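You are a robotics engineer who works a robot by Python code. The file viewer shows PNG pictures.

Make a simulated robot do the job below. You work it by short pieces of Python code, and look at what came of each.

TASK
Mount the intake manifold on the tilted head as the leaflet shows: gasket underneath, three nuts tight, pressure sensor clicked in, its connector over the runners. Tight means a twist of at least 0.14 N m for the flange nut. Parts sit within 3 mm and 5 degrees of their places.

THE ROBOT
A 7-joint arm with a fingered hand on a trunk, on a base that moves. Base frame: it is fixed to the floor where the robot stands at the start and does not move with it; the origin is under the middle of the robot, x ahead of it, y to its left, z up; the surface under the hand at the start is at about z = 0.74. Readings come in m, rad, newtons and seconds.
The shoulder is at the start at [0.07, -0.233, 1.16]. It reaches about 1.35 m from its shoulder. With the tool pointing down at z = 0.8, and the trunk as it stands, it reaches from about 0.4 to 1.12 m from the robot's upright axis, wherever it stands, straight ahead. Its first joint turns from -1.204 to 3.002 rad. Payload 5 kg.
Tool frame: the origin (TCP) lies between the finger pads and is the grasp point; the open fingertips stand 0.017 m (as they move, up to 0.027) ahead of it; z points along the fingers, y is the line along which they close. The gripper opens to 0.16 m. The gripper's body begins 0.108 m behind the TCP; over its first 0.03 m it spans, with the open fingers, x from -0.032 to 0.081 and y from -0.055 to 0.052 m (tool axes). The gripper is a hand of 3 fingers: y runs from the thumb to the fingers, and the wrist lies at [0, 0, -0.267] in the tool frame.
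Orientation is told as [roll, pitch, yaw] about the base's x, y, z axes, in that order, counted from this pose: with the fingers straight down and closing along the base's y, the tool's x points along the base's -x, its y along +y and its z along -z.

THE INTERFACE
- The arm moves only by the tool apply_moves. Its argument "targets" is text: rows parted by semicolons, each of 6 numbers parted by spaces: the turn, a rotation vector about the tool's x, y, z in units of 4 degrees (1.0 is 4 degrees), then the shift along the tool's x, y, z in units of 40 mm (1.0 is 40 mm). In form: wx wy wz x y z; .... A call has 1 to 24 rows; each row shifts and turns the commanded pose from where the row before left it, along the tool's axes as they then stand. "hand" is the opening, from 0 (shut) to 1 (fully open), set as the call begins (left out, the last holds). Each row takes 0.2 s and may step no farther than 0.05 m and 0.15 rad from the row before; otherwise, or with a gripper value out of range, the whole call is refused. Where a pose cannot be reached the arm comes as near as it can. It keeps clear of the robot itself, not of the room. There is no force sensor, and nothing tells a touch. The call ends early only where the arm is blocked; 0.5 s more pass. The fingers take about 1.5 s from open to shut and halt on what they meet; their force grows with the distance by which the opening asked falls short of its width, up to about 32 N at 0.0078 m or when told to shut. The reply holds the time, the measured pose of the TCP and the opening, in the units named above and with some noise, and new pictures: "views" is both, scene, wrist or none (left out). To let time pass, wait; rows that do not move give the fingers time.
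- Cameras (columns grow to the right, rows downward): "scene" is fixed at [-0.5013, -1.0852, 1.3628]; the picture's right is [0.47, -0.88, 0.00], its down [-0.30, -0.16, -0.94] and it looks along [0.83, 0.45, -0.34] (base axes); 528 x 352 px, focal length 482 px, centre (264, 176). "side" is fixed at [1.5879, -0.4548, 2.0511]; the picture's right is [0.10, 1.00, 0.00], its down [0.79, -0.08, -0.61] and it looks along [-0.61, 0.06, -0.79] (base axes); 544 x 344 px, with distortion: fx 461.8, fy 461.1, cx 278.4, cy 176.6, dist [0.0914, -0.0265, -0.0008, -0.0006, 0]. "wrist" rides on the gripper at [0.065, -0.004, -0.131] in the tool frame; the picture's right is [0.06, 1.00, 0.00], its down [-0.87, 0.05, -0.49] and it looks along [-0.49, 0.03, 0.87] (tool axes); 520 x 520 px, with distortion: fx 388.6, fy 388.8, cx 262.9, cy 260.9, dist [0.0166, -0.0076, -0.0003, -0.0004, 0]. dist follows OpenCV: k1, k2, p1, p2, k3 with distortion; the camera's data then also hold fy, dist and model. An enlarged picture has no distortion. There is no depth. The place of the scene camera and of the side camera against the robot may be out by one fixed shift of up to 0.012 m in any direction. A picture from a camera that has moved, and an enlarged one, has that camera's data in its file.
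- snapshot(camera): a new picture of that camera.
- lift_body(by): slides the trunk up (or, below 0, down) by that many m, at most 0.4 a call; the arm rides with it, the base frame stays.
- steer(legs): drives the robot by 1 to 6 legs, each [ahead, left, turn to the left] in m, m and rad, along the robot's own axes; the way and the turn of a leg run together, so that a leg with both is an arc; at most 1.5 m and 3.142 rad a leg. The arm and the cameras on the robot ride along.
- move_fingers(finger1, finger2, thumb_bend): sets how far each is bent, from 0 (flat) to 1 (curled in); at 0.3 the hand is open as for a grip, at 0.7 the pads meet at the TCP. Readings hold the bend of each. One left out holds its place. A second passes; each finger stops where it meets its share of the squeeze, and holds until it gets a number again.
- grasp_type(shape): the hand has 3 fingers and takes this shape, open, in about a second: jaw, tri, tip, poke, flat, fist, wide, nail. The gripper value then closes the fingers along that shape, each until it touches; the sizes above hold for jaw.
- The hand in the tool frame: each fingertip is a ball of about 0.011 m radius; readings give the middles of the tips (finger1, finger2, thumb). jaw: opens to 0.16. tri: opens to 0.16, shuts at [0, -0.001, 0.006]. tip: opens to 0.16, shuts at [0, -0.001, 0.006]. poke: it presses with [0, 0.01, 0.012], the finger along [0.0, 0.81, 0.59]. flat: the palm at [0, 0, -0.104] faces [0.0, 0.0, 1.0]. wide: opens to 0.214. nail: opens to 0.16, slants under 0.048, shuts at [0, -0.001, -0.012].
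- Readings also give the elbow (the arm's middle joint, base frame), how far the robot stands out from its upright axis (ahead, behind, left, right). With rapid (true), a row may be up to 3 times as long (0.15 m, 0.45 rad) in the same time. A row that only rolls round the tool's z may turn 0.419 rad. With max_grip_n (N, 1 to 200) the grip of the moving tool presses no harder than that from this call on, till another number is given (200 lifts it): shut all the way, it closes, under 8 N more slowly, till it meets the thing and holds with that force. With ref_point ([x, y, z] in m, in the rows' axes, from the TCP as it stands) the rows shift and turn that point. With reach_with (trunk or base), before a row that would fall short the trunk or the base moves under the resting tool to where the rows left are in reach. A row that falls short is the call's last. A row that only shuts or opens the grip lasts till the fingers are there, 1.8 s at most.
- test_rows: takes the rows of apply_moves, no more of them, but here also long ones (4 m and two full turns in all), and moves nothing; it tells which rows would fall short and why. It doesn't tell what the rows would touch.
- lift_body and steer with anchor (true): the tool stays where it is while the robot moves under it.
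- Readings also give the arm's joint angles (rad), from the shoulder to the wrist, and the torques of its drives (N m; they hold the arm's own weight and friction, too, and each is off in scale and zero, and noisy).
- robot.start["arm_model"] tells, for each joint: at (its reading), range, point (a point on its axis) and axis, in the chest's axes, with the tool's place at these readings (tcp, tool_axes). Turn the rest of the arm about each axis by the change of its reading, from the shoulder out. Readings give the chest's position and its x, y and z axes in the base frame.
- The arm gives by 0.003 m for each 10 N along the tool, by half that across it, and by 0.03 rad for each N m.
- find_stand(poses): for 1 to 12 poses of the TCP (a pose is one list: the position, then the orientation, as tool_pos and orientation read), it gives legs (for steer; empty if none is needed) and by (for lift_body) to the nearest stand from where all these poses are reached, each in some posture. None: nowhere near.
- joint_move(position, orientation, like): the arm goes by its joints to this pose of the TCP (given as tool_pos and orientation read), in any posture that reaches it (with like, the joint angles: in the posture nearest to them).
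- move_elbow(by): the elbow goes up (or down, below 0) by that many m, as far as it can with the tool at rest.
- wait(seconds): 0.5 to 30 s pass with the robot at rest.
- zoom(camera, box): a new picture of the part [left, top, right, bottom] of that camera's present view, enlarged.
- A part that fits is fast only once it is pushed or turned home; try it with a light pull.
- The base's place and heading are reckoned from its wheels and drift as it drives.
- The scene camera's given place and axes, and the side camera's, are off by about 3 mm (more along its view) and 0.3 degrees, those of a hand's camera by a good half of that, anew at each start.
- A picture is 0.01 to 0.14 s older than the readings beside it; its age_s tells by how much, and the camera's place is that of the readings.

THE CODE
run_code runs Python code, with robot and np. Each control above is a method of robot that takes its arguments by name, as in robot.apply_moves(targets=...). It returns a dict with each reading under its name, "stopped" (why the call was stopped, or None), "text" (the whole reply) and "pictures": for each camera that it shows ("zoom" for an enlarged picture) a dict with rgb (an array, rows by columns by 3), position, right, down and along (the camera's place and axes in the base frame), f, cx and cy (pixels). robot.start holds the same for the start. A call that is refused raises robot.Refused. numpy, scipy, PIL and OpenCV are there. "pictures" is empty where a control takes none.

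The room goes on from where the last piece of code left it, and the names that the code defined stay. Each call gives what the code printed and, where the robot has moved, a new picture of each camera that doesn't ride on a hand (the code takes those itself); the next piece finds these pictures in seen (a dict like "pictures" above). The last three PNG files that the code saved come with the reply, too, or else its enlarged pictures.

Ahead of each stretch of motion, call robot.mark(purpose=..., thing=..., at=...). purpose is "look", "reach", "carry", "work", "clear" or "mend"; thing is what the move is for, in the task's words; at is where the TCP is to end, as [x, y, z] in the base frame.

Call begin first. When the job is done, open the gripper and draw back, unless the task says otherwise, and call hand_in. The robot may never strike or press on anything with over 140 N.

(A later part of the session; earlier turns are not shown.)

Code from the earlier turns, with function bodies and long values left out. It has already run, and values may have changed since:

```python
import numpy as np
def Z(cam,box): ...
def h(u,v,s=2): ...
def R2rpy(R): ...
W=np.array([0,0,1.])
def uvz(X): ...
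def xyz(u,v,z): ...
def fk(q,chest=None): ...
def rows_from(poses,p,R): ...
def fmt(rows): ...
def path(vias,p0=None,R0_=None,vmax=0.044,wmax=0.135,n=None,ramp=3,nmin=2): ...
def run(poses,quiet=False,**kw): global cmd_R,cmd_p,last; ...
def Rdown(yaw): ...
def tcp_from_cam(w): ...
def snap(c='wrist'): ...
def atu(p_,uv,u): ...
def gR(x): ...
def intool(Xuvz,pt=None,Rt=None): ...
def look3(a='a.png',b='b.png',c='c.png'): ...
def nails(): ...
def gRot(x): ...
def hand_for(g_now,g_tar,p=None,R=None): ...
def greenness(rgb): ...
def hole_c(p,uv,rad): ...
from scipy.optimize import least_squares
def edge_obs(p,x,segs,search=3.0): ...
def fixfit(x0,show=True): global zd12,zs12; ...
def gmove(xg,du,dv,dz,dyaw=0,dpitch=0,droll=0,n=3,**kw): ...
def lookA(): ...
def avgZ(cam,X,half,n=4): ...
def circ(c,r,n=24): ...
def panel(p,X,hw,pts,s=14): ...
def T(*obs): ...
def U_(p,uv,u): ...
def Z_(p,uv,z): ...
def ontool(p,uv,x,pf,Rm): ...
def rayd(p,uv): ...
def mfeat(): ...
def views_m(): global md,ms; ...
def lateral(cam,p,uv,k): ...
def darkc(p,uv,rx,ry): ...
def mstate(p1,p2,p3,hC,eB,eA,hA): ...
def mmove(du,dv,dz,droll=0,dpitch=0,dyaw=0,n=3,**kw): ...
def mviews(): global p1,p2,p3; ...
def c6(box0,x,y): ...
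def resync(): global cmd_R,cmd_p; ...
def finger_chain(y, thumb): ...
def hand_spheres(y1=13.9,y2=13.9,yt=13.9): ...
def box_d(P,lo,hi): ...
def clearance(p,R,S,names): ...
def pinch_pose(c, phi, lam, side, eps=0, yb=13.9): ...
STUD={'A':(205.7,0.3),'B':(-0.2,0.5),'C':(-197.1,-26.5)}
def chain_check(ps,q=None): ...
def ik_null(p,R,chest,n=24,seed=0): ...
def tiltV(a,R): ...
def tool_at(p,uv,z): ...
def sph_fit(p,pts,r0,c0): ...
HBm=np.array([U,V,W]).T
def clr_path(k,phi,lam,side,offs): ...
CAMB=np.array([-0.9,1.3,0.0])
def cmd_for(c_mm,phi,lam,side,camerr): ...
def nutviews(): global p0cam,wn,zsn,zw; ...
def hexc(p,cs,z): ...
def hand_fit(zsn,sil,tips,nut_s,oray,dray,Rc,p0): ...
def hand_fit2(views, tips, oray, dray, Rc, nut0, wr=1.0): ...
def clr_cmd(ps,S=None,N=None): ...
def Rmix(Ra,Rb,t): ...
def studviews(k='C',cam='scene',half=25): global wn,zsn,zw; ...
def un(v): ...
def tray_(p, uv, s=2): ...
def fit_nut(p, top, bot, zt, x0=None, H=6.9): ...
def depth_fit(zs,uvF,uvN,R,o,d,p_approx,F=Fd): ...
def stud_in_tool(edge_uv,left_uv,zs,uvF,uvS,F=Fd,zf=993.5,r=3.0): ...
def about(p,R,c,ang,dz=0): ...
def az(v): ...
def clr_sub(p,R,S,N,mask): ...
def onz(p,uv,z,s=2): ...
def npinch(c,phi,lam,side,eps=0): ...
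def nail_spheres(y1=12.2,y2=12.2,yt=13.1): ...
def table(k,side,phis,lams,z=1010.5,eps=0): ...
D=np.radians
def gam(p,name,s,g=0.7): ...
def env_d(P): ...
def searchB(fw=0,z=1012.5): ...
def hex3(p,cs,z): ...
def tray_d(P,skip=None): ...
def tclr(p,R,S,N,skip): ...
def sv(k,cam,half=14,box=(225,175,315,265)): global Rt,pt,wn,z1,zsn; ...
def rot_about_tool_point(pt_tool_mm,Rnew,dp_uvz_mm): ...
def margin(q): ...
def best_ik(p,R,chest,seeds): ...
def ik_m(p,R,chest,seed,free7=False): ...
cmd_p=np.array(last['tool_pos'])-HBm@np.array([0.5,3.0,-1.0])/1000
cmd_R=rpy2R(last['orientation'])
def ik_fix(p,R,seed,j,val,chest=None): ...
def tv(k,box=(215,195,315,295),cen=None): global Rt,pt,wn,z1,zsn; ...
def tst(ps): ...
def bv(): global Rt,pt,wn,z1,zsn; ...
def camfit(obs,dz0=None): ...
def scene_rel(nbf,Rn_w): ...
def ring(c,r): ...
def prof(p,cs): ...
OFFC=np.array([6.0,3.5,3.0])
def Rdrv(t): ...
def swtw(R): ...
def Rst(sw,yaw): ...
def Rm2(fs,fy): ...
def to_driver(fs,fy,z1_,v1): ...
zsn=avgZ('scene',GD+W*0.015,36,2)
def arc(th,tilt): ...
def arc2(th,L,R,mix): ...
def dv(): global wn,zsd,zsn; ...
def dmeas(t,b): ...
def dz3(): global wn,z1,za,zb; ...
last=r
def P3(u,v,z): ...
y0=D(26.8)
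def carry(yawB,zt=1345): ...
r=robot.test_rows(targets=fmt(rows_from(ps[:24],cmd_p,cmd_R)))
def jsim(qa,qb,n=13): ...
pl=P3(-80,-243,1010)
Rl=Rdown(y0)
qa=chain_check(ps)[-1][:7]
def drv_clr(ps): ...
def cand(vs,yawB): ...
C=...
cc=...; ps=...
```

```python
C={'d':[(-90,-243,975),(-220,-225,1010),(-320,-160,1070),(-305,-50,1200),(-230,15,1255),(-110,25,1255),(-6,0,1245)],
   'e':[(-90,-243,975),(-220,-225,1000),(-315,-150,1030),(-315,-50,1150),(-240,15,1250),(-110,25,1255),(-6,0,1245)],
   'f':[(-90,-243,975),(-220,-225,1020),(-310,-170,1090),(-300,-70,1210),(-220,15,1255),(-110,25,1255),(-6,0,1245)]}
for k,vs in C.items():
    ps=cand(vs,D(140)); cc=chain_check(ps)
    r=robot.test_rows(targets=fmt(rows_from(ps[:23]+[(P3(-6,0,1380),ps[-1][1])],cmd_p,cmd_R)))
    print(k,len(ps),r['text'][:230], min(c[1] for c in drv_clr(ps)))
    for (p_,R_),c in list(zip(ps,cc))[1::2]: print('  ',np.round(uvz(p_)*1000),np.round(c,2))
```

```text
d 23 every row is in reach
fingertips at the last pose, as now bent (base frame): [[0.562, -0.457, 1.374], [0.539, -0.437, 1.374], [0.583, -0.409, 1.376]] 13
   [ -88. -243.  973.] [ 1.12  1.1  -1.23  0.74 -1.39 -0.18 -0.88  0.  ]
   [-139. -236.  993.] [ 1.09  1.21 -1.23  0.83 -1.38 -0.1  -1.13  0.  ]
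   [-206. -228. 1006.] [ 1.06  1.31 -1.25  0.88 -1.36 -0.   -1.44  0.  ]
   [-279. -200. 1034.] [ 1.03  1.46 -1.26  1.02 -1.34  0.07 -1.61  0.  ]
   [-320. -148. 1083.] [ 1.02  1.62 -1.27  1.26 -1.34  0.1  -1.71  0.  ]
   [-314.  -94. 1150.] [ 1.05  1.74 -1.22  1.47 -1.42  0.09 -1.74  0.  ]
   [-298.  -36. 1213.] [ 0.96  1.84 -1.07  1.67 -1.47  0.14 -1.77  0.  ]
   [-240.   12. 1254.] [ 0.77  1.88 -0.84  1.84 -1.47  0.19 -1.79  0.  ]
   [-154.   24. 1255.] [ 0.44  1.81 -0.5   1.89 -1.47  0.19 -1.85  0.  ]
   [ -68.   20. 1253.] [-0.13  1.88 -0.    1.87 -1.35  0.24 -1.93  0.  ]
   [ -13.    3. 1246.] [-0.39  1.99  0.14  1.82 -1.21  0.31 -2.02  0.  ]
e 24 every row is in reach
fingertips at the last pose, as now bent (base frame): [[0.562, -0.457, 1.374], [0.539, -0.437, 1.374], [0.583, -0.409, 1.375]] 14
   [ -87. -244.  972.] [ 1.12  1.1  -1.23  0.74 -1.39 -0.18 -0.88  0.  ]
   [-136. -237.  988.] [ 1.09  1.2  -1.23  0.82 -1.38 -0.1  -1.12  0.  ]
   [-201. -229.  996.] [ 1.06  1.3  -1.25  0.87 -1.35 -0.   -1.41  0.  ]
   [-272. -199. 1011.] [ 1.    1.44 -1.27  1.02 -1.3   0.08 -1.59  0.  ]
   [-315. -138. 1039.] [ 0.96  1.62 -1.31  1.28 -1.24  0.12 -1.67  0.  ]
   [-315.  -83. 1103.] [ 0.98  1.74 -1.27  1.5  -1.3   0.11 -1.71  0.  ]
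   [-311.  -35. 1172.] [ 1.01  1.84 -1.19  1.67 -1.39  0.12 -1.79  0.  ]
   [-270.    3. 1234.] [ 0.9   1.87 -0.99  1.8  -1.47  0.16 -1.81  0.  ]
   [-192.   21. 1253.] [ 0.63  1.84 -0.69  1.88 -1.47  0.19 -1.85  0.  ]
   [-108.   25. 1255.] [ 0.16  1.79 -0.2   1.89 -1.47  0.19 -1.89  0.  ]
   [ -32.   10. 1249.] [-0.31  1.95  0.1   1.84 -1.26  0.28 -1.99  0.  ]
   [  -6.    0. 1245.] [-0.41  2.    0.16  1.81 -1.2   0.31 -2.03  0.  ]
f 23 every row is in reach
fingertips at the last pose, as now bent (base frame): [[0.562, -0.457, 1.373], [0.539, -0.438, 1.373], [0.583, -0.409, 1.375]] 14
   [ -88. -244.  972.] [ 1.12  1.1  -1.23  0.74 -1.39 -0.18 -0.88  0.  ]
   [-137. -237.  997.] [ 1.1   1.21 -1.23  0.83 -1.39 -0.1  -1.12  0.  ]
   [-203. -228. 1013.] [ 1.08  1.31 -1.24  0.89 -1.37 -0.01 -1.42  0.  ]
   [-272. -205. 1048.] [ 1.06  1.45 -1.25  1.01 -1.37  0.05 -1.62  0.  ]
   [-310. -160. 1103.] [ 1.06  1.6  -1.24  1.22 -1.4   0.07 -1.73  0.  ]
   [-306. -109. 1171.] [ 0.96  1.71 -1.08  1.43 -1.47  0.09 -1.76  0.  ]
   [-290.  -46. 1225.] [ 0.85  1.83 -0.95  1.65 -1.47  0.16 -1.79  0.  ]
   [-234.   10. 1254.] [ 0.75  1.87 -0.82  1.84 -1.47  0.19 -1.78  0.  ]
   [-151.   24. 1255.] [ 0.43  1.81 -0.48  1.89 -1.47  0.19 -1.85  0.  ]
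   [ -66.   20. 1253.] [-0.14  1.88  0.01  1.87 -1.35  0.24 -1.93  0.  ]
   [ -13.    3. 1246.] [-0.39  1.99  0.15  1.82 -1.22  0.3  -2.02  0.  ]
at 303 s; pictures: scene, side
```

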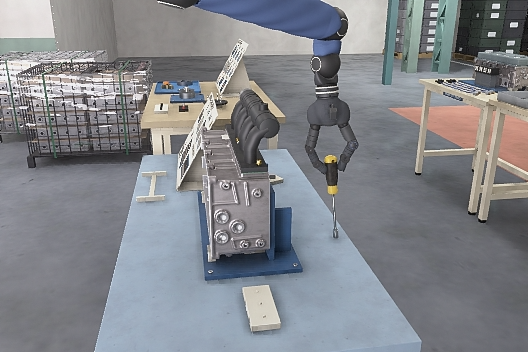

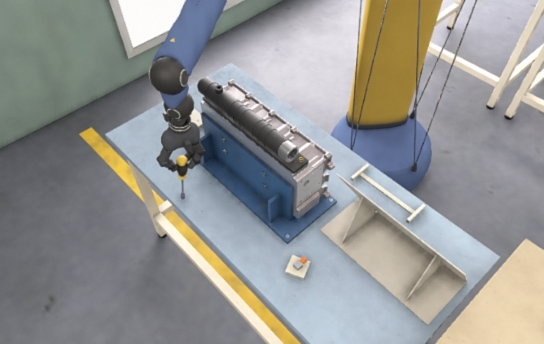

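```python
wn=snap('wrist'); pt,Rt=tcp_from_cam(wn); pt=np.array(pt)
z1=Z('wrist',[210,200,330,320]); gam(z1,'a.png',2,0.9)
z2=Z('wrist',[225,100,305,180]); gam(z2,'b.png',2,0.8)
print(CAMB)
```

```text
[-0.9  1.3  0. ]
at 303 s; pictures: a.png, b.png
```

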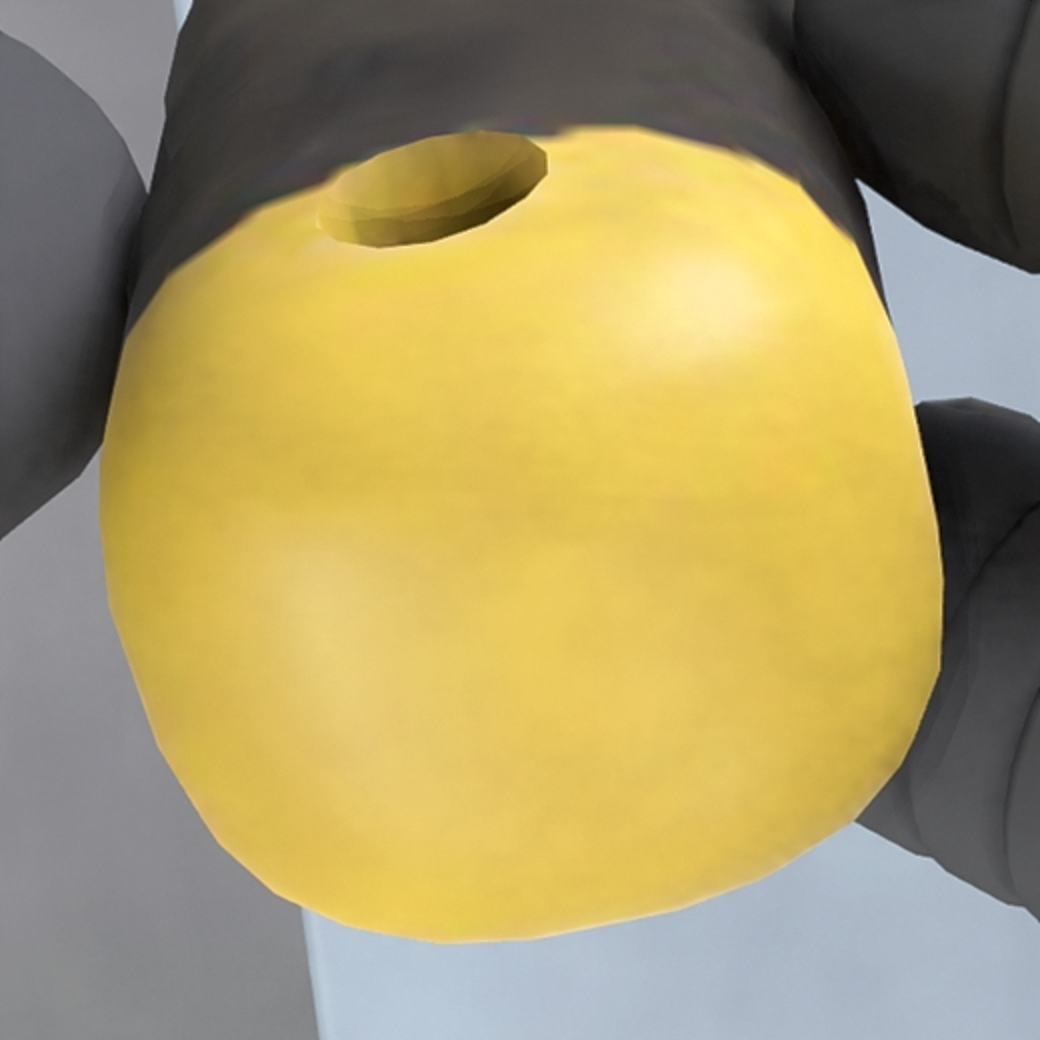

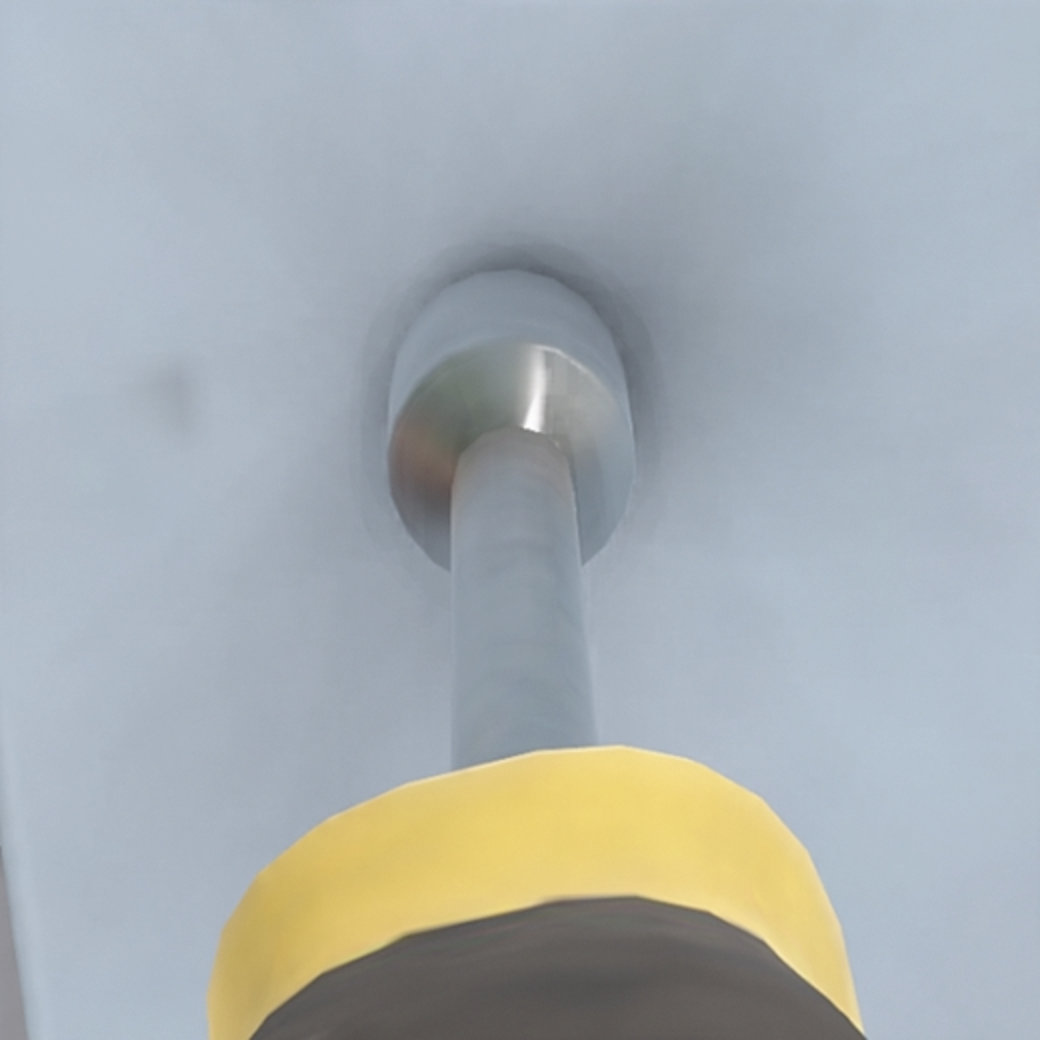

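```python
for z_ in (-8,-11):
    print('hole ends',onz(z1,(316,221),z_),onz(z1,(547,160),z_),'c',onz(z1,(432,190),z_))
for z_ in (-12,-15):
    print('butt',onz(z1,(100,520),z_),onz(z1,(943,600),z_),onz(z1,(480,942),z_))
print('socket shoulder',onz(z2,(387,462),186),onz(z2,(636,468),186),onz(z2,(512,343),186),onz(z2,(511.5,465),186))
print('tip front',onz(z2,(508,269),203))
print('collar',onz(z2,(208,1010),80),onz(z2,(860,1030),80))
```

```text
hole ends [10.0994 -7.5684 -8.    ] [13.2999  1.4268 -8.    ] c [11.7302 -3.0304 -8.    ]
hole ends [ 11.4604  -7.5131 -11.    ] [ 14.5828   1.2627 -11.    ] c [ 13.0514  -3.0858 -11.    ]
butt [ -1.8609 -15.6784 -12.    ] [ -3.4707  18.9082 -12.    ] [-21.9644   1.0702 -12.    ]
butt [ -0.1527 -15.4168 -15.    ] [ -1.7219  18.2979 -15.    ] [-19.7494   0.9096 -15.    ]
socket shoulder [  0.102   -7.7929 186.    ] [  0.6937   7.3707 186.    ] [  7.5295  -0.6419 186.    ] [  0.3978  -0.2132 186.    ]
tip front [  8.857   -0.9318 203.    ]
collar [ -1.1209 -13.4115  80.    ] [-0.2552 14.4988 80.    ]
at 303 s; pictures: none, as the robot has not moved
```

```python
vs=[(-90,-243,975),(-220,-225,1010),(-320,-160,1070),(-308,-45,1200),(-235,30,1258),(-115,42,1260),(-25,22,1252),(-6.2,-3,1230)]
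def cand2(vs,yawB,fs):
    vias=[]
    for i,(v,f) in enumerate(zip(vs,fs)):
        R_=Rdown(y0+(yawB-y0)*f)
        if i==0: R_=Rmix(cmd_R,Rdown(y0),0.5)
        vias.append((P3(*v),R_))
    return path(vias)
ps=cand2(vs,D(169),[0,0.17,0.34,0.53,0.68,0.83,0.95,1]); cc=chain_check(ps); print(len(ps),cc[-1],drv_clr(ps)[-8:])
t=tst(ps[:24]); print(t)
assert t.startswith('every') and len(ps)<=26
robot.mark(purpose='carry',thing='nut driver',at=[float(x) for x in ps[-1][0]])
if len(ps)>24: ps=path([ps[i] for i in range(0,len(ps)-1,2)]+[ps[-1]],n=24); print(tst(ps)); rws=np.array(rows_from(ps,cmd_p,cmd_R)); print(np.abs(np.linalg.norm(rws[:,:3],axis=1)).max()*D(4),np.linalg.norm(rws[:,3:],axis=1).max()*0.04)
```

```text
24 [-0.4344  2.0085  0.1445  1.8025 -1.164   0.3074 -2.5323  0.    ] [('runner', 44), ('runner', 37), ('runner', 51), ('runner', 39), ('runner', 28), ('runner', 27), ('runner', 26), ('plenum', 23)]
every row is in reach
at 303 s; pictures: scene, side
```

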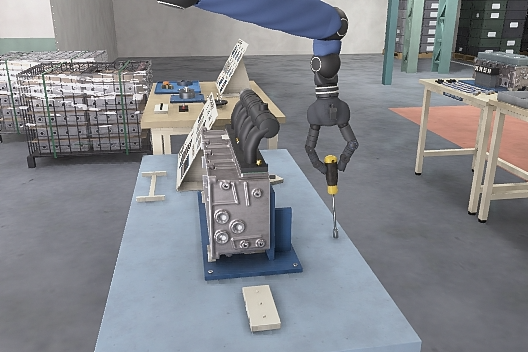

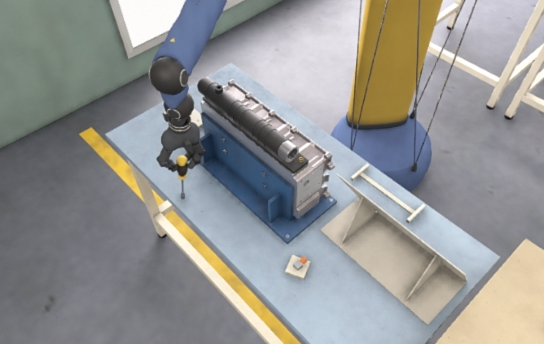

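```python
run(ps)
def nv(k,cam='scene',half=18,dz=1.018):
    global wn,z1,zsn,pt,Rt
    wn=snap('wrist'); pt,Rt=tcp_from_cam(wn); pt=np.array(pt)
    z1=Z('wrist',[225,90,305,170]); gam(z1,'a.png',2,0.7)
    zsn=avgZ(cam,xyz(STUD[k][0]/1000,STUD[k][1]/1000,dz),half,3); gam(zsn,'b.png',2,0.8)
    print('cam tcp',uvz(pt)*1000,np.degrees(R2rpy(Rt)))
nv('B'); gam(wn,'c.png',2,0.8)
```

```text
t 310.1 stopped None uvz [-0.0051  0.001   1.2292] rpy [  0.11   0.23 168.74] w 0.0266 | err mm [ 1.12  4.   -0.8 ] deg [-0.16 -0.2  -0.26]
   q [-0.396, 2.056, 0.073, 1.829, -1.103, 0.328, -2.496] elbow [0.1656, -0.4701, 1.7604] trunk [-0.921, 0.019]
   tips [[0.0147, 0.0224, 0.006], [-0.0155, 0.022, 0.0061], [-0.0002, -0.0247, 0.004]] tau [26.07, 38.8, 16.68, -4.85, 0.35, -0.04, 0.12]
cam tcp [  -5.5      -0.7108 1228.2725] [ -0.006    0.2898 168.8919]
at 310 s; pictures: scene, side, a.png, b.png, c.png
```

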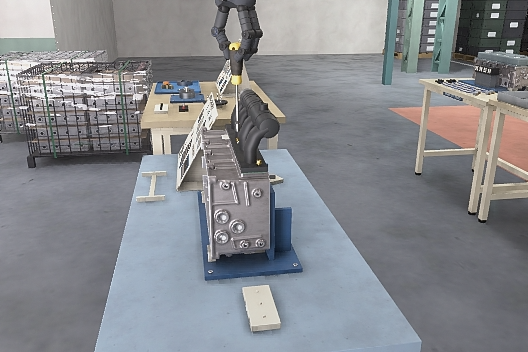

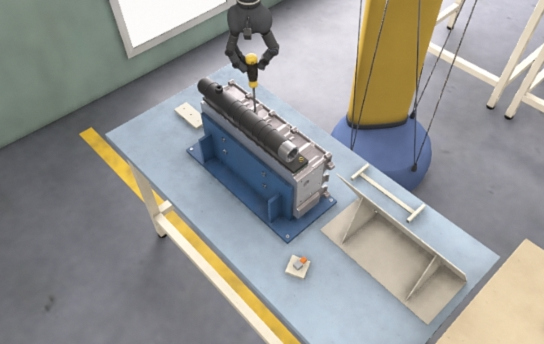

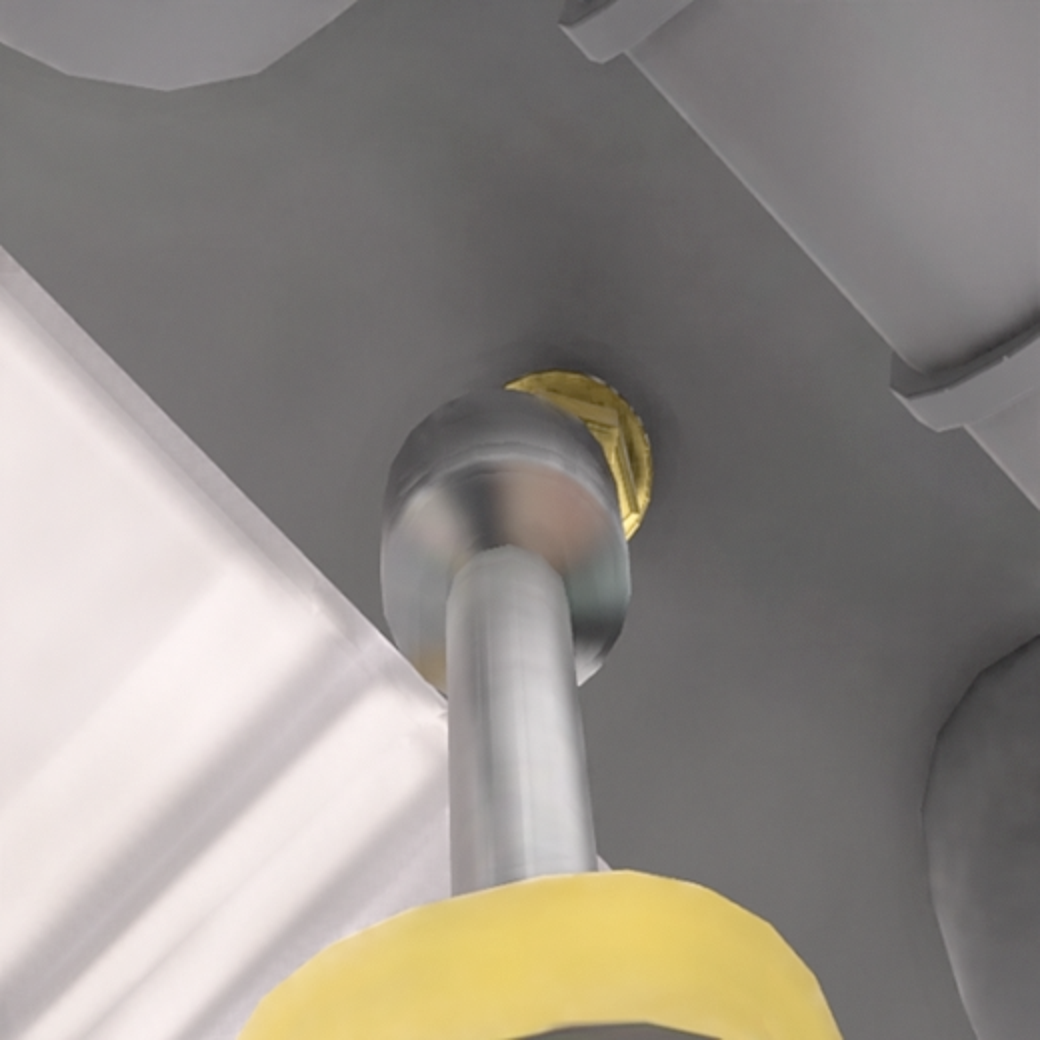

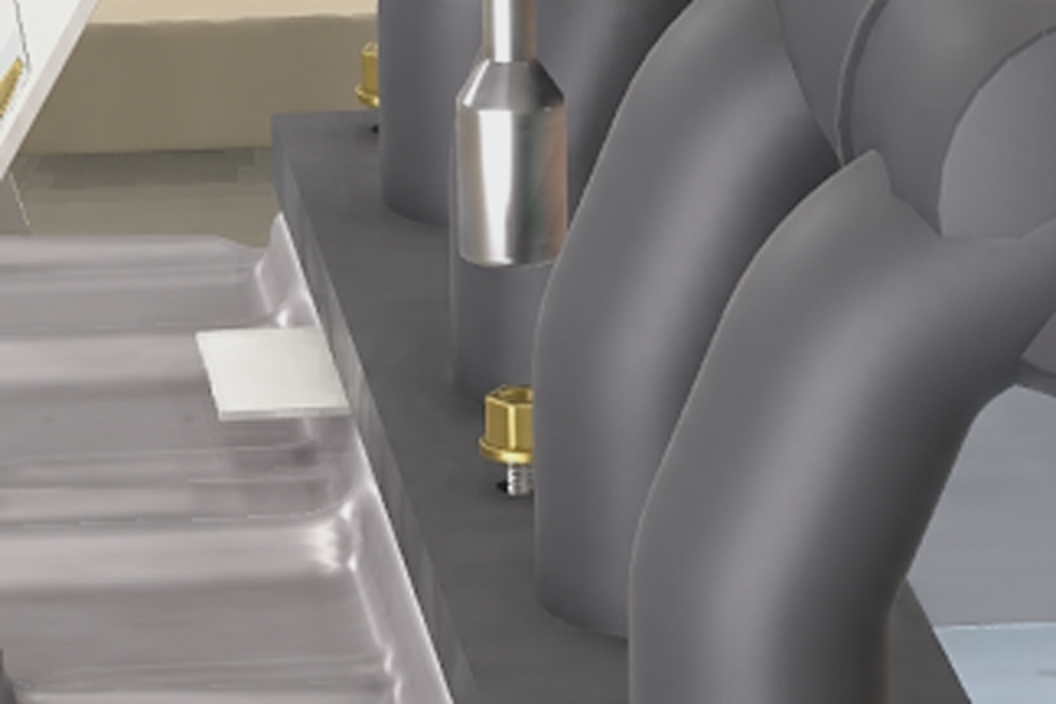

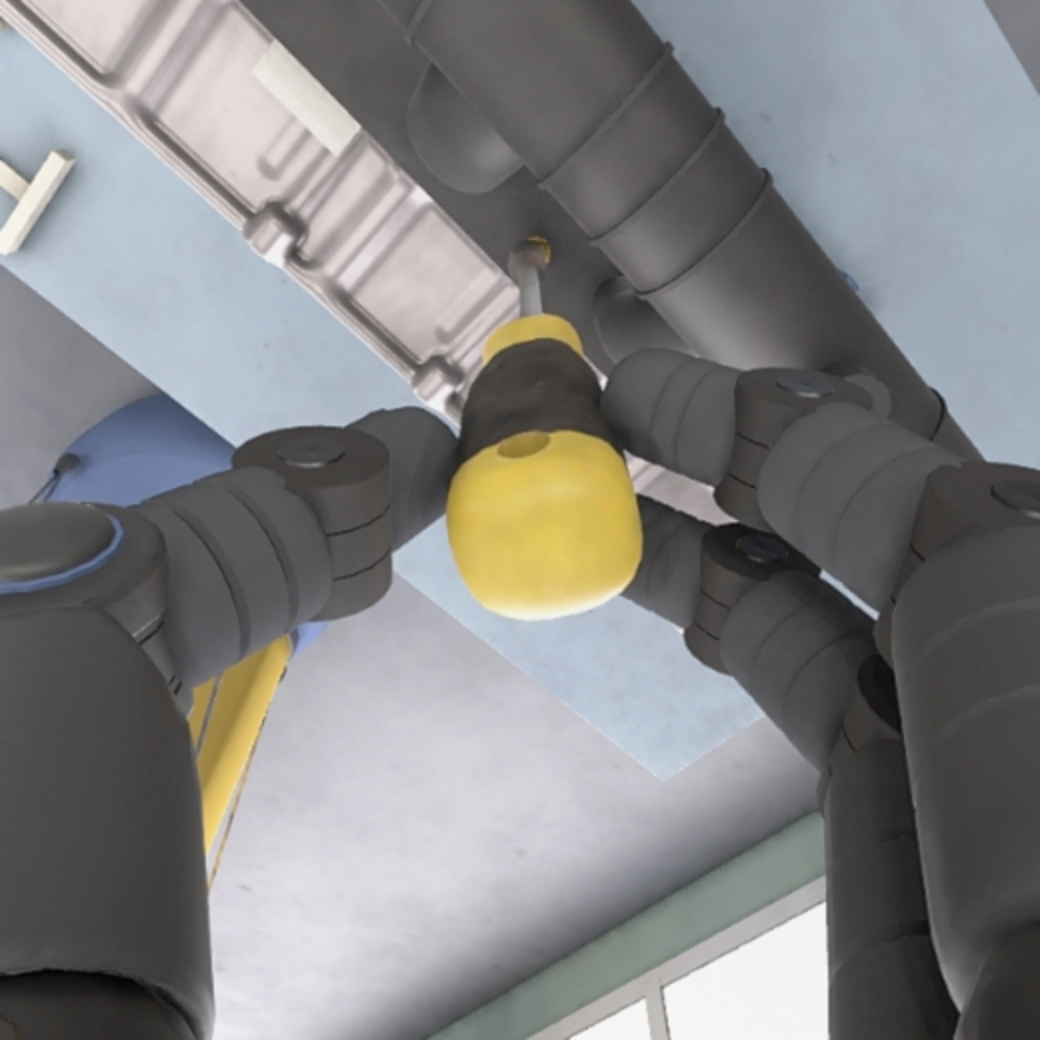

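```python
tipS=uvz(atu(zsn,h(513,253),0.001))*1000; nutS=uvz(atu(zsn,h(520,396),-0.0002))*1000; print(tipS,nutS)
zt=uvz(np.array(last['tool_pos']))[2]*1000+2.7
print('tip len',zt-tipS[2],'nut flange depth',zt-1005)
L=zt-tipS[2]
print('nut',onz(z1,(560,371),zt-1005),onz(z1,(652,462),zt-1005),onz(z1,(559,464),zt-1005))
print('sock',onz(z1,(381,578),L-19),onz(z1,(631,588),L-19),onz(z1,(506,583),L-19),onz(z1,(506,460),L-19),'tip',onz(z1,(503,389),L))
zs=avgZ('scene',xyz(0,0,1.19),30,2); gam(zs,'a.png',2,0.8)
zd=avgZ('side',xyz(0,0,1.19),30,2); gam(zd,'b.png',2,0.8)
```

```text
[   1.        2.1802 1031.8323] [  -0.2       1.7119 1011.8253]
tip len 200.0676892674444 nut flange depth 226.9000000000001
nut [  6.7844   2.7616 226.9   ] [  1.3028   9.4042 226.9   ] [  0.7782   3.1081 226.9   ]
sock [  1.9115  -8.1558 181.0677] [  2.2661   6.8293 181.0677] [  2.0887  -0.6667 181.0677] [  9.1487  -1.1168 181.0677] tip [  9.9272  -1.3197 200.0677]
at 310 s; pictures: a.png, b.png
```

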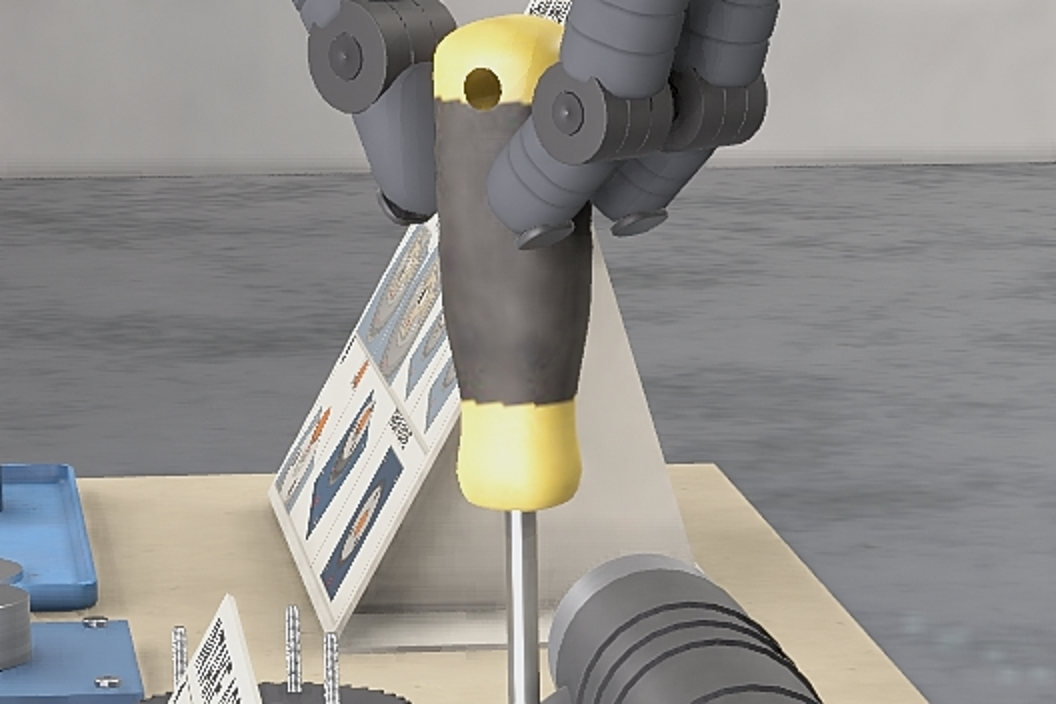

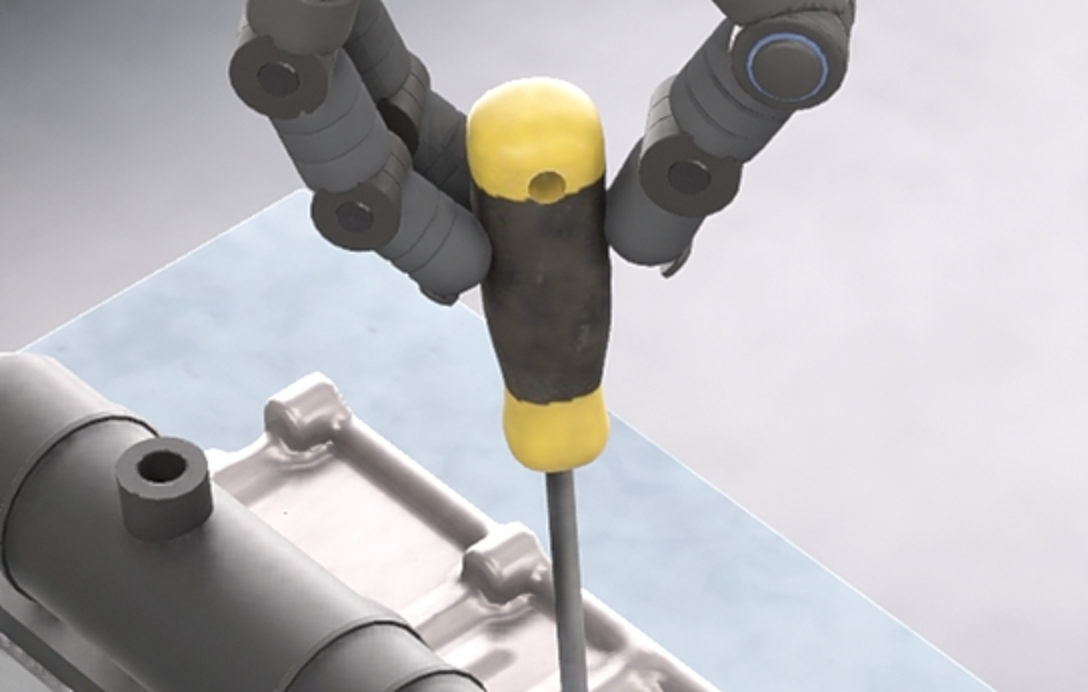

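```python
wB0=wn; ptB0=pt.copy(); RtB0=Rt.copy()
wz0=Z('wrist',[165,30,365,230])
def mv(du,dv_,dz,n=None,**kw):
    p_=cmd_p+HBm@np.array([du,dv_,dz])/1000
    return run(path([(p_,cmd_R)],n=n),**kw)
robot.mark(purpose='carry',thing='nut driver',at=[float(x) for x in cmd_p+HBm@np.array([-3.9,-1.15,-15.5])/1000])
mv(-3.9,-1.15,-15.5,n=3)
nv('B')
wz1=Z('wrist',[165,30,365,230])
im=np.concatenate([wz0['rgb'],wz1['rgb']],1); gam({'rgb':im},'c.png',1.5,0.7)
```

```text
t 311.1 stopped None uvz [-0.0101 -0.001   1.2134] rpy [  0.11   0.23 168.74] w 0.0266 | err mm [ 0.01  3.18 -1.1 ] deg [-0.16 -0.2  -0.26]
   q [-0.41, 2.044, 0.065, 1.829, -1.086, 0.311, -2.499] elbow [0.1609, -0.4736, 1.7509] trunk [-0.921, 0.019]
   tips [[0.0147, 0.0224, 0.006], [-0.0155, 0.022, 0.0061], [-0.0002, -0.0247, 0.004]] tau [27.35, 37.18, 16.89, -6.54, 0.43, -0.29, 0.33]
cam tcp [  -9.7294   -0.8777 1212.6422] [  0.1448   0.2375 168.7799]
at 311 s; pictures: scene, side, a.png, b.png, c.png
```

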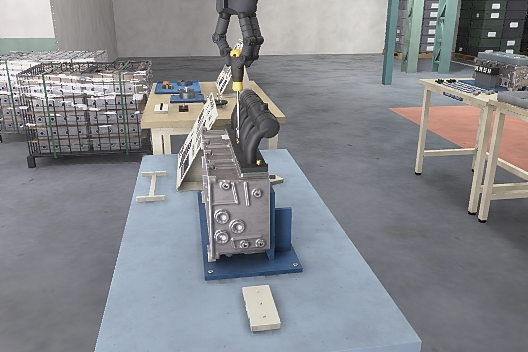

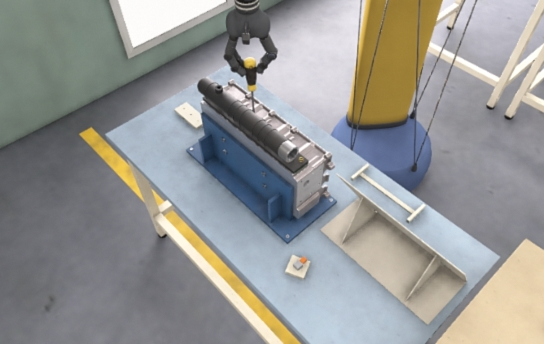

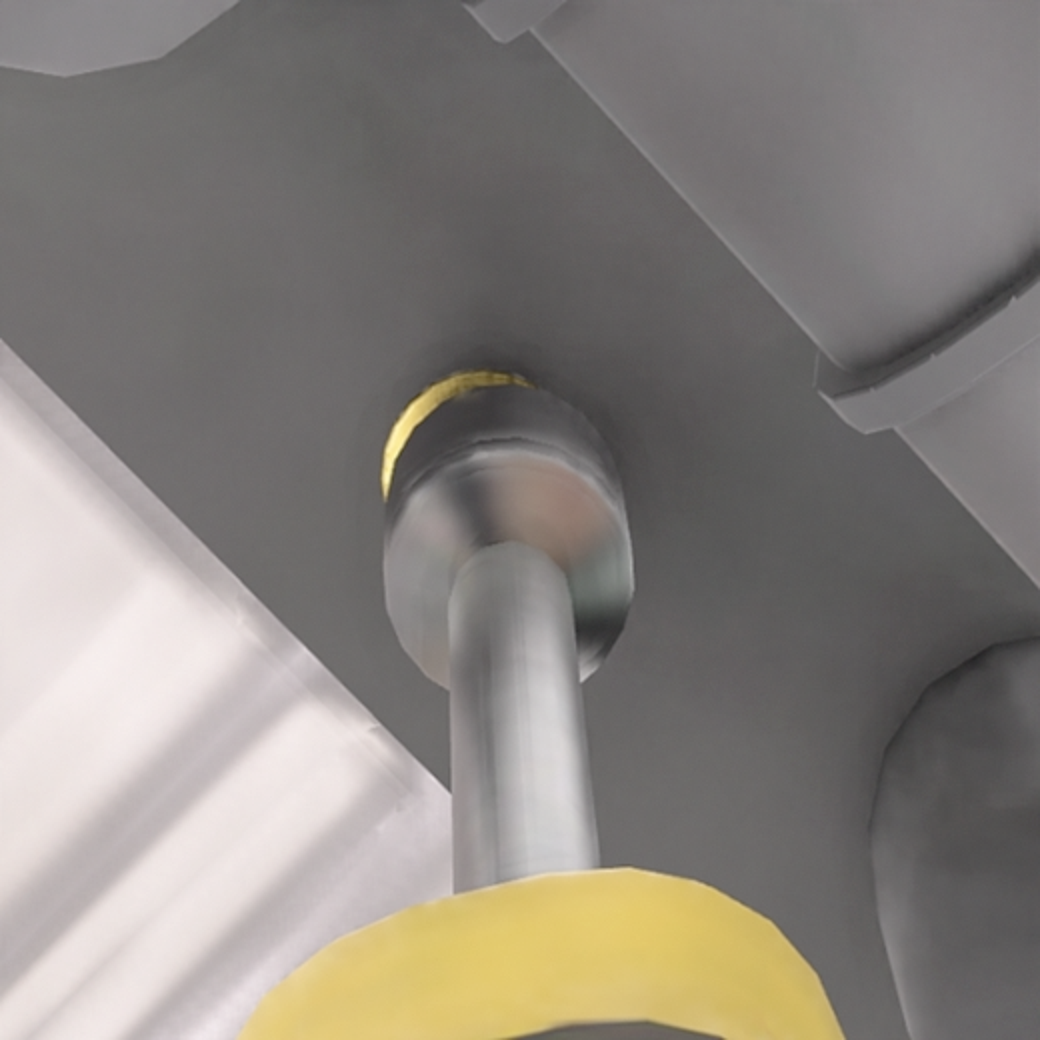

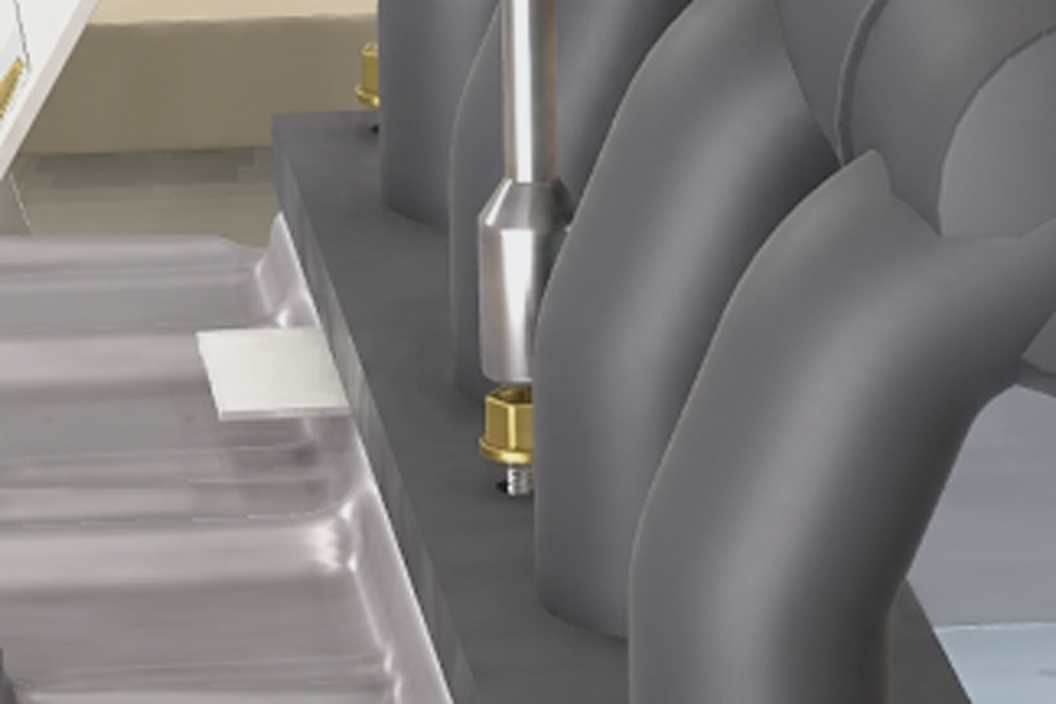

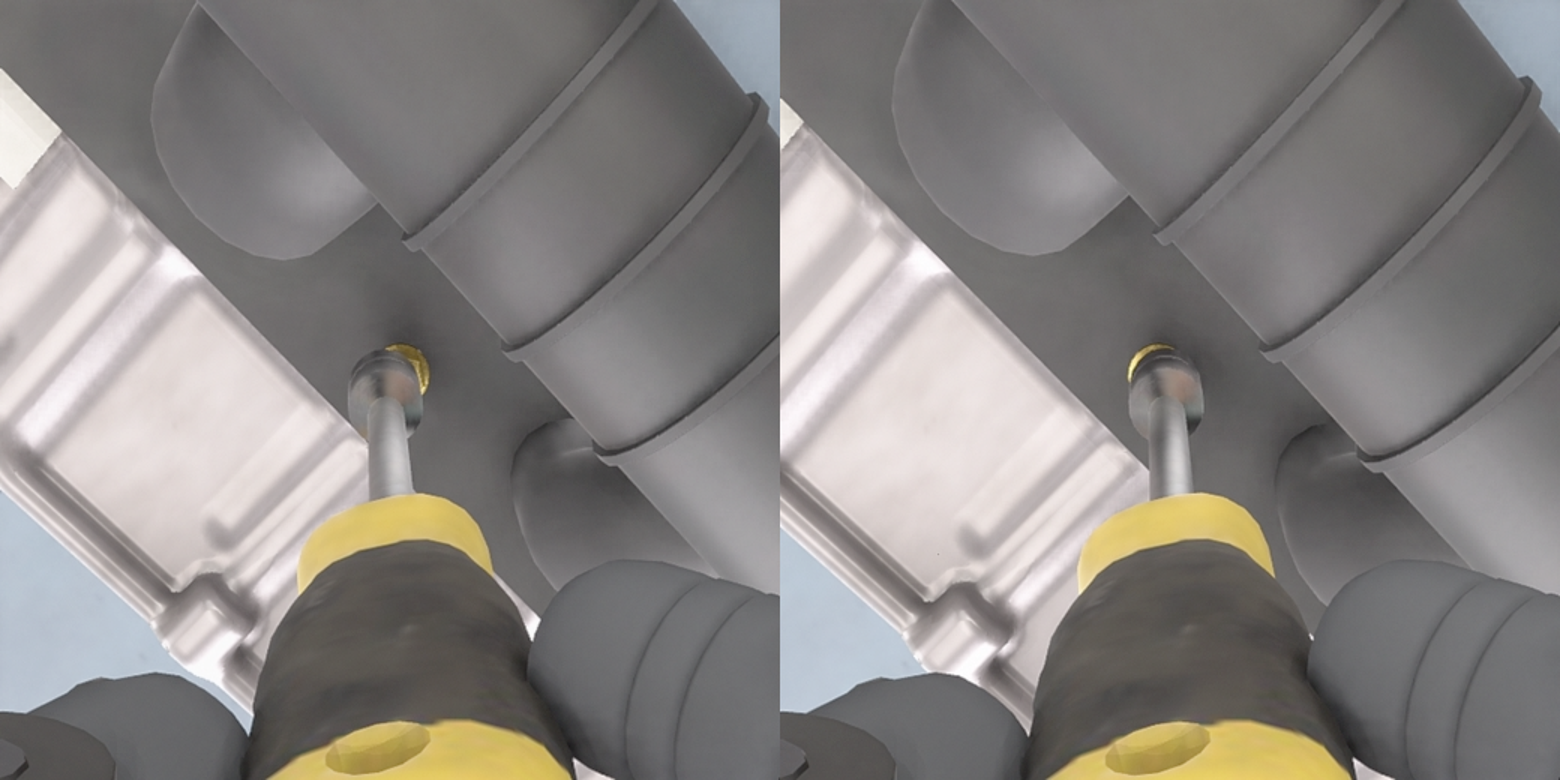

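```python
def circ(p,pts,z,r=None):
    Q=np.array([onz(p,c,z)[:2] for c in pts])
    f=lambda x:np.hypot(*(Q-x[:2]).T)-(x[2] if r is None else r)+0*x[2]
    s=least_squares(f,[Q[:,0].mean()-3,Q[:,1].mean(),6.5]); return np.round(s.x,2)
zt=uvz(np.array(last['tool_pos']))[2]*1000+2.7
nutp=[(382,485),(386,450),(405,412),(440,382),(470,371),(500,371),(530,384)]
tp=[(392,480),(420,425),(460,393),(500,385),(550,394),(600,435),(622,490)]
print(circ(z1,nutp,zt-1004.8),circ(z1,nutp,zt-1004.8,6.15),circ(z1,tp,200.5),circ(z1,tp,200.5,7.4))
print(onz(z1,(508,580),181.5))
def t2uv(dx,dy,R=None):
    R=cmd_R if R is None else R
    return (HBm.T@R@np.array([dx,dy,0]))[:2]
print(t2uv(1,0),t2uv(0,1))
```

```text
[ 2.44 -2.07  6.62] [ 2.91 -2.43  6.5 ] [ 2.76 -0.69  7.37] [ 2.72 -0.69  6.5 ]
[  2.1764  -0.5632 181.5   ]
[ 0.6665 -0.7455] [-0.7455 -0.6665]
at 311 s; pictures: none, as the robot has not moved
```

```python
mv(1.0,1.2,-1.5,n=2)
nv('B')
```

```text
t 311.8 stopped None uvz [-0.009   0.0007  1.2121] rpy [  0.11   0.23 168.74] w 0.0266 | err mm [ 0.06  3.69 -0.9 ] deg [-0.16 -0.2  -0.26]
   q [-0.414, 2.044, 0.066, 1.831, -1.084, 0.309, -2.498] elbow [0.168, -0.4716, 1.7485] trunk [-0.921, 0.019]
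   tips [[0.0147, 0.0224, 0.006], [-0.0155, 0.022, 0.0061], [-0.0002, -0.0247, 0.004]] tau [25.92, 37.29, 17.32, -4.41, 0.26, 0.0, 0.09]
cam tcp [ -10.6702   -1.8742 1211.31  ] [  0.1511   0.1777 168.847 ]
at 312 s; pictures: scene, side, a.png, b.png
```

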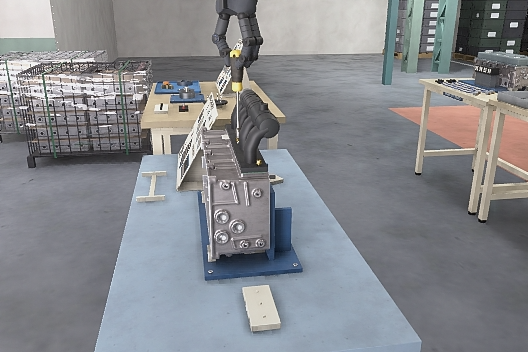

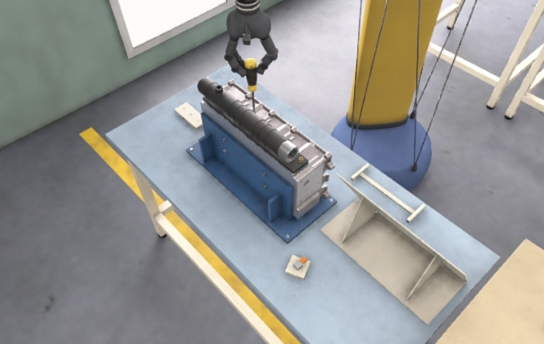

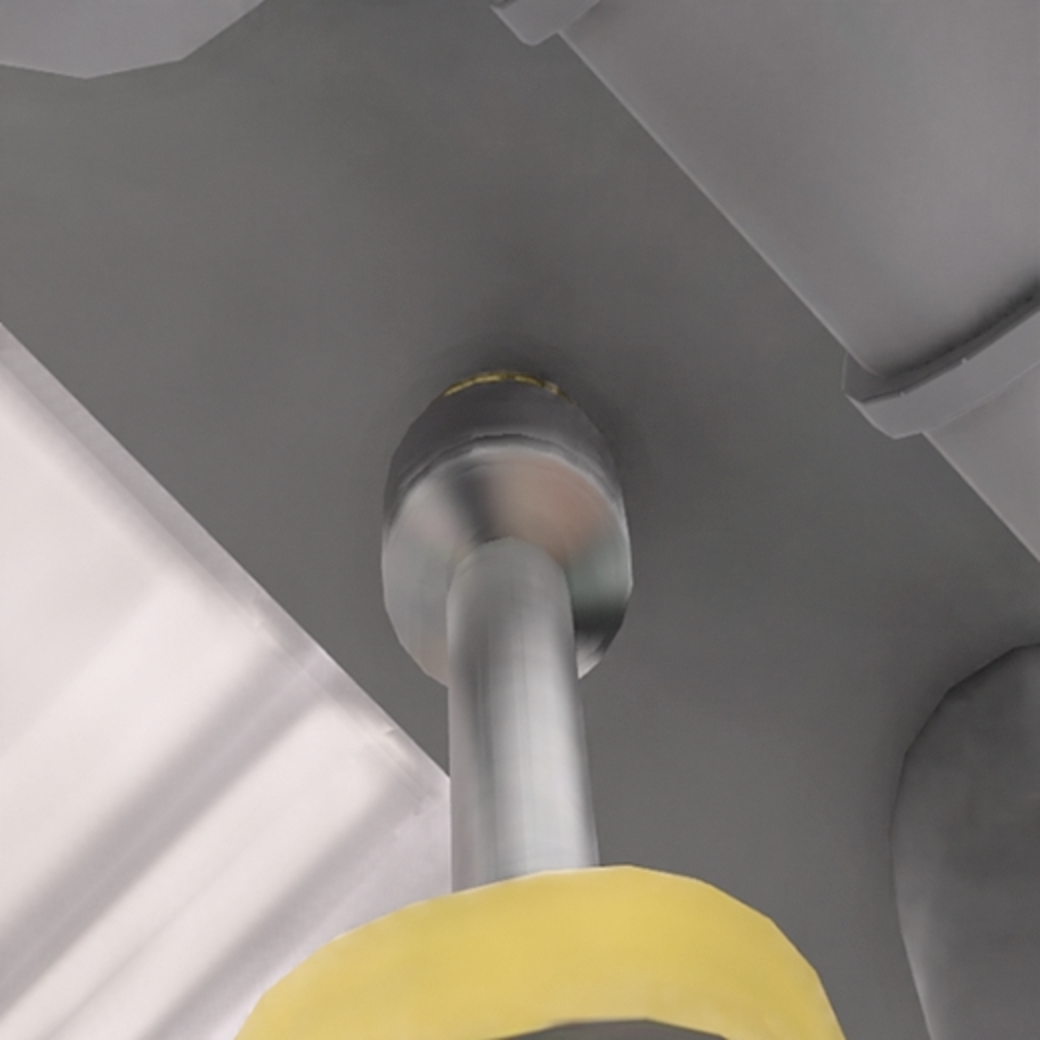

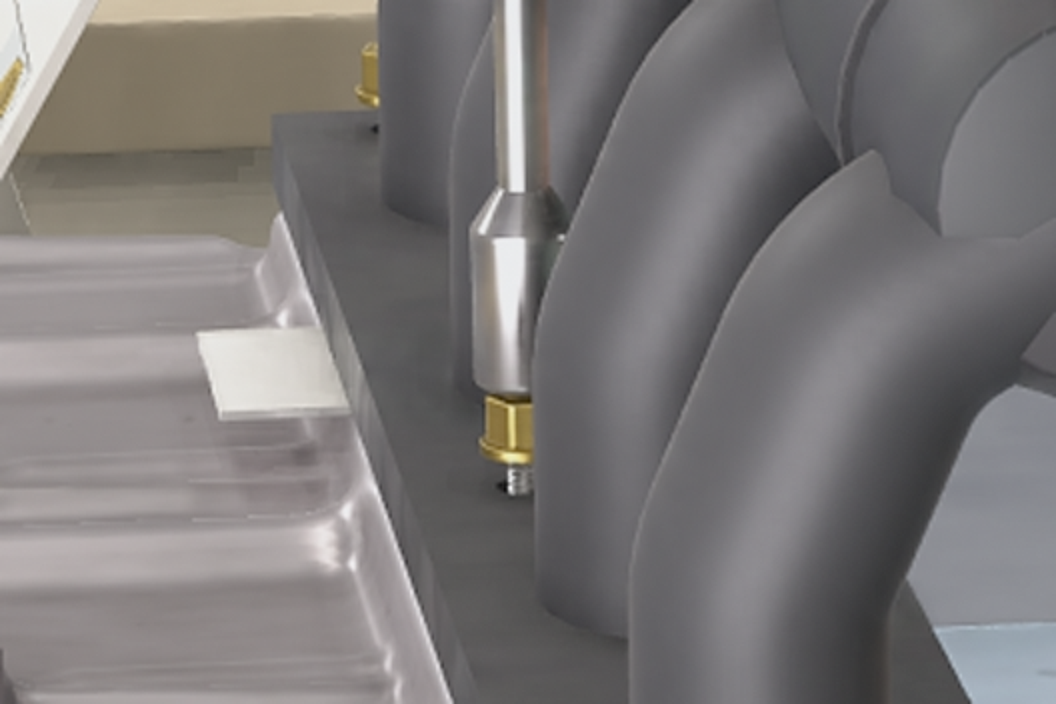

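```python
pB_hover=cmd_p.copy(); RB0=cmd_R.copy(); zB_hover=(z1,zsn)
robot.mark(purpose='work',thing='middle flange nut',at=[float(x) for x in cmd_p-W*0.007])
mv(0,0,-7,n=3)
nv('B')
```

```text
t 312.9 stopped None uvz [-0.0091  0.0003  1.2054] rpy [  0.11   0.23 168.74] w 0.0266 | err mm [-0.03  3.25 -0.6 ] deg [-0.16 -0.2  -0.26]
   q [-0.428, 2.042, 0.068, 1.831, -1.075, 0.302, -2.494] elbow [0.1691, -0.4736, 1.7518] trunk [-0.921, 0.019]
   tips [[0.0147, 0.0224, 0.006], [-0.0155, 0.022, 0.0061], [-0.0002, -0.0247, 0.004]] tau [26.9, 37.74, 16.85, -5.54, 0.58, -0.19, -0.01]
cam tcp [  -8.8316   -1.1175 1203.5161] [  0.117    0.2589 168.7809]
at 313 s; pictures: scene, side, a.png, b.png
```

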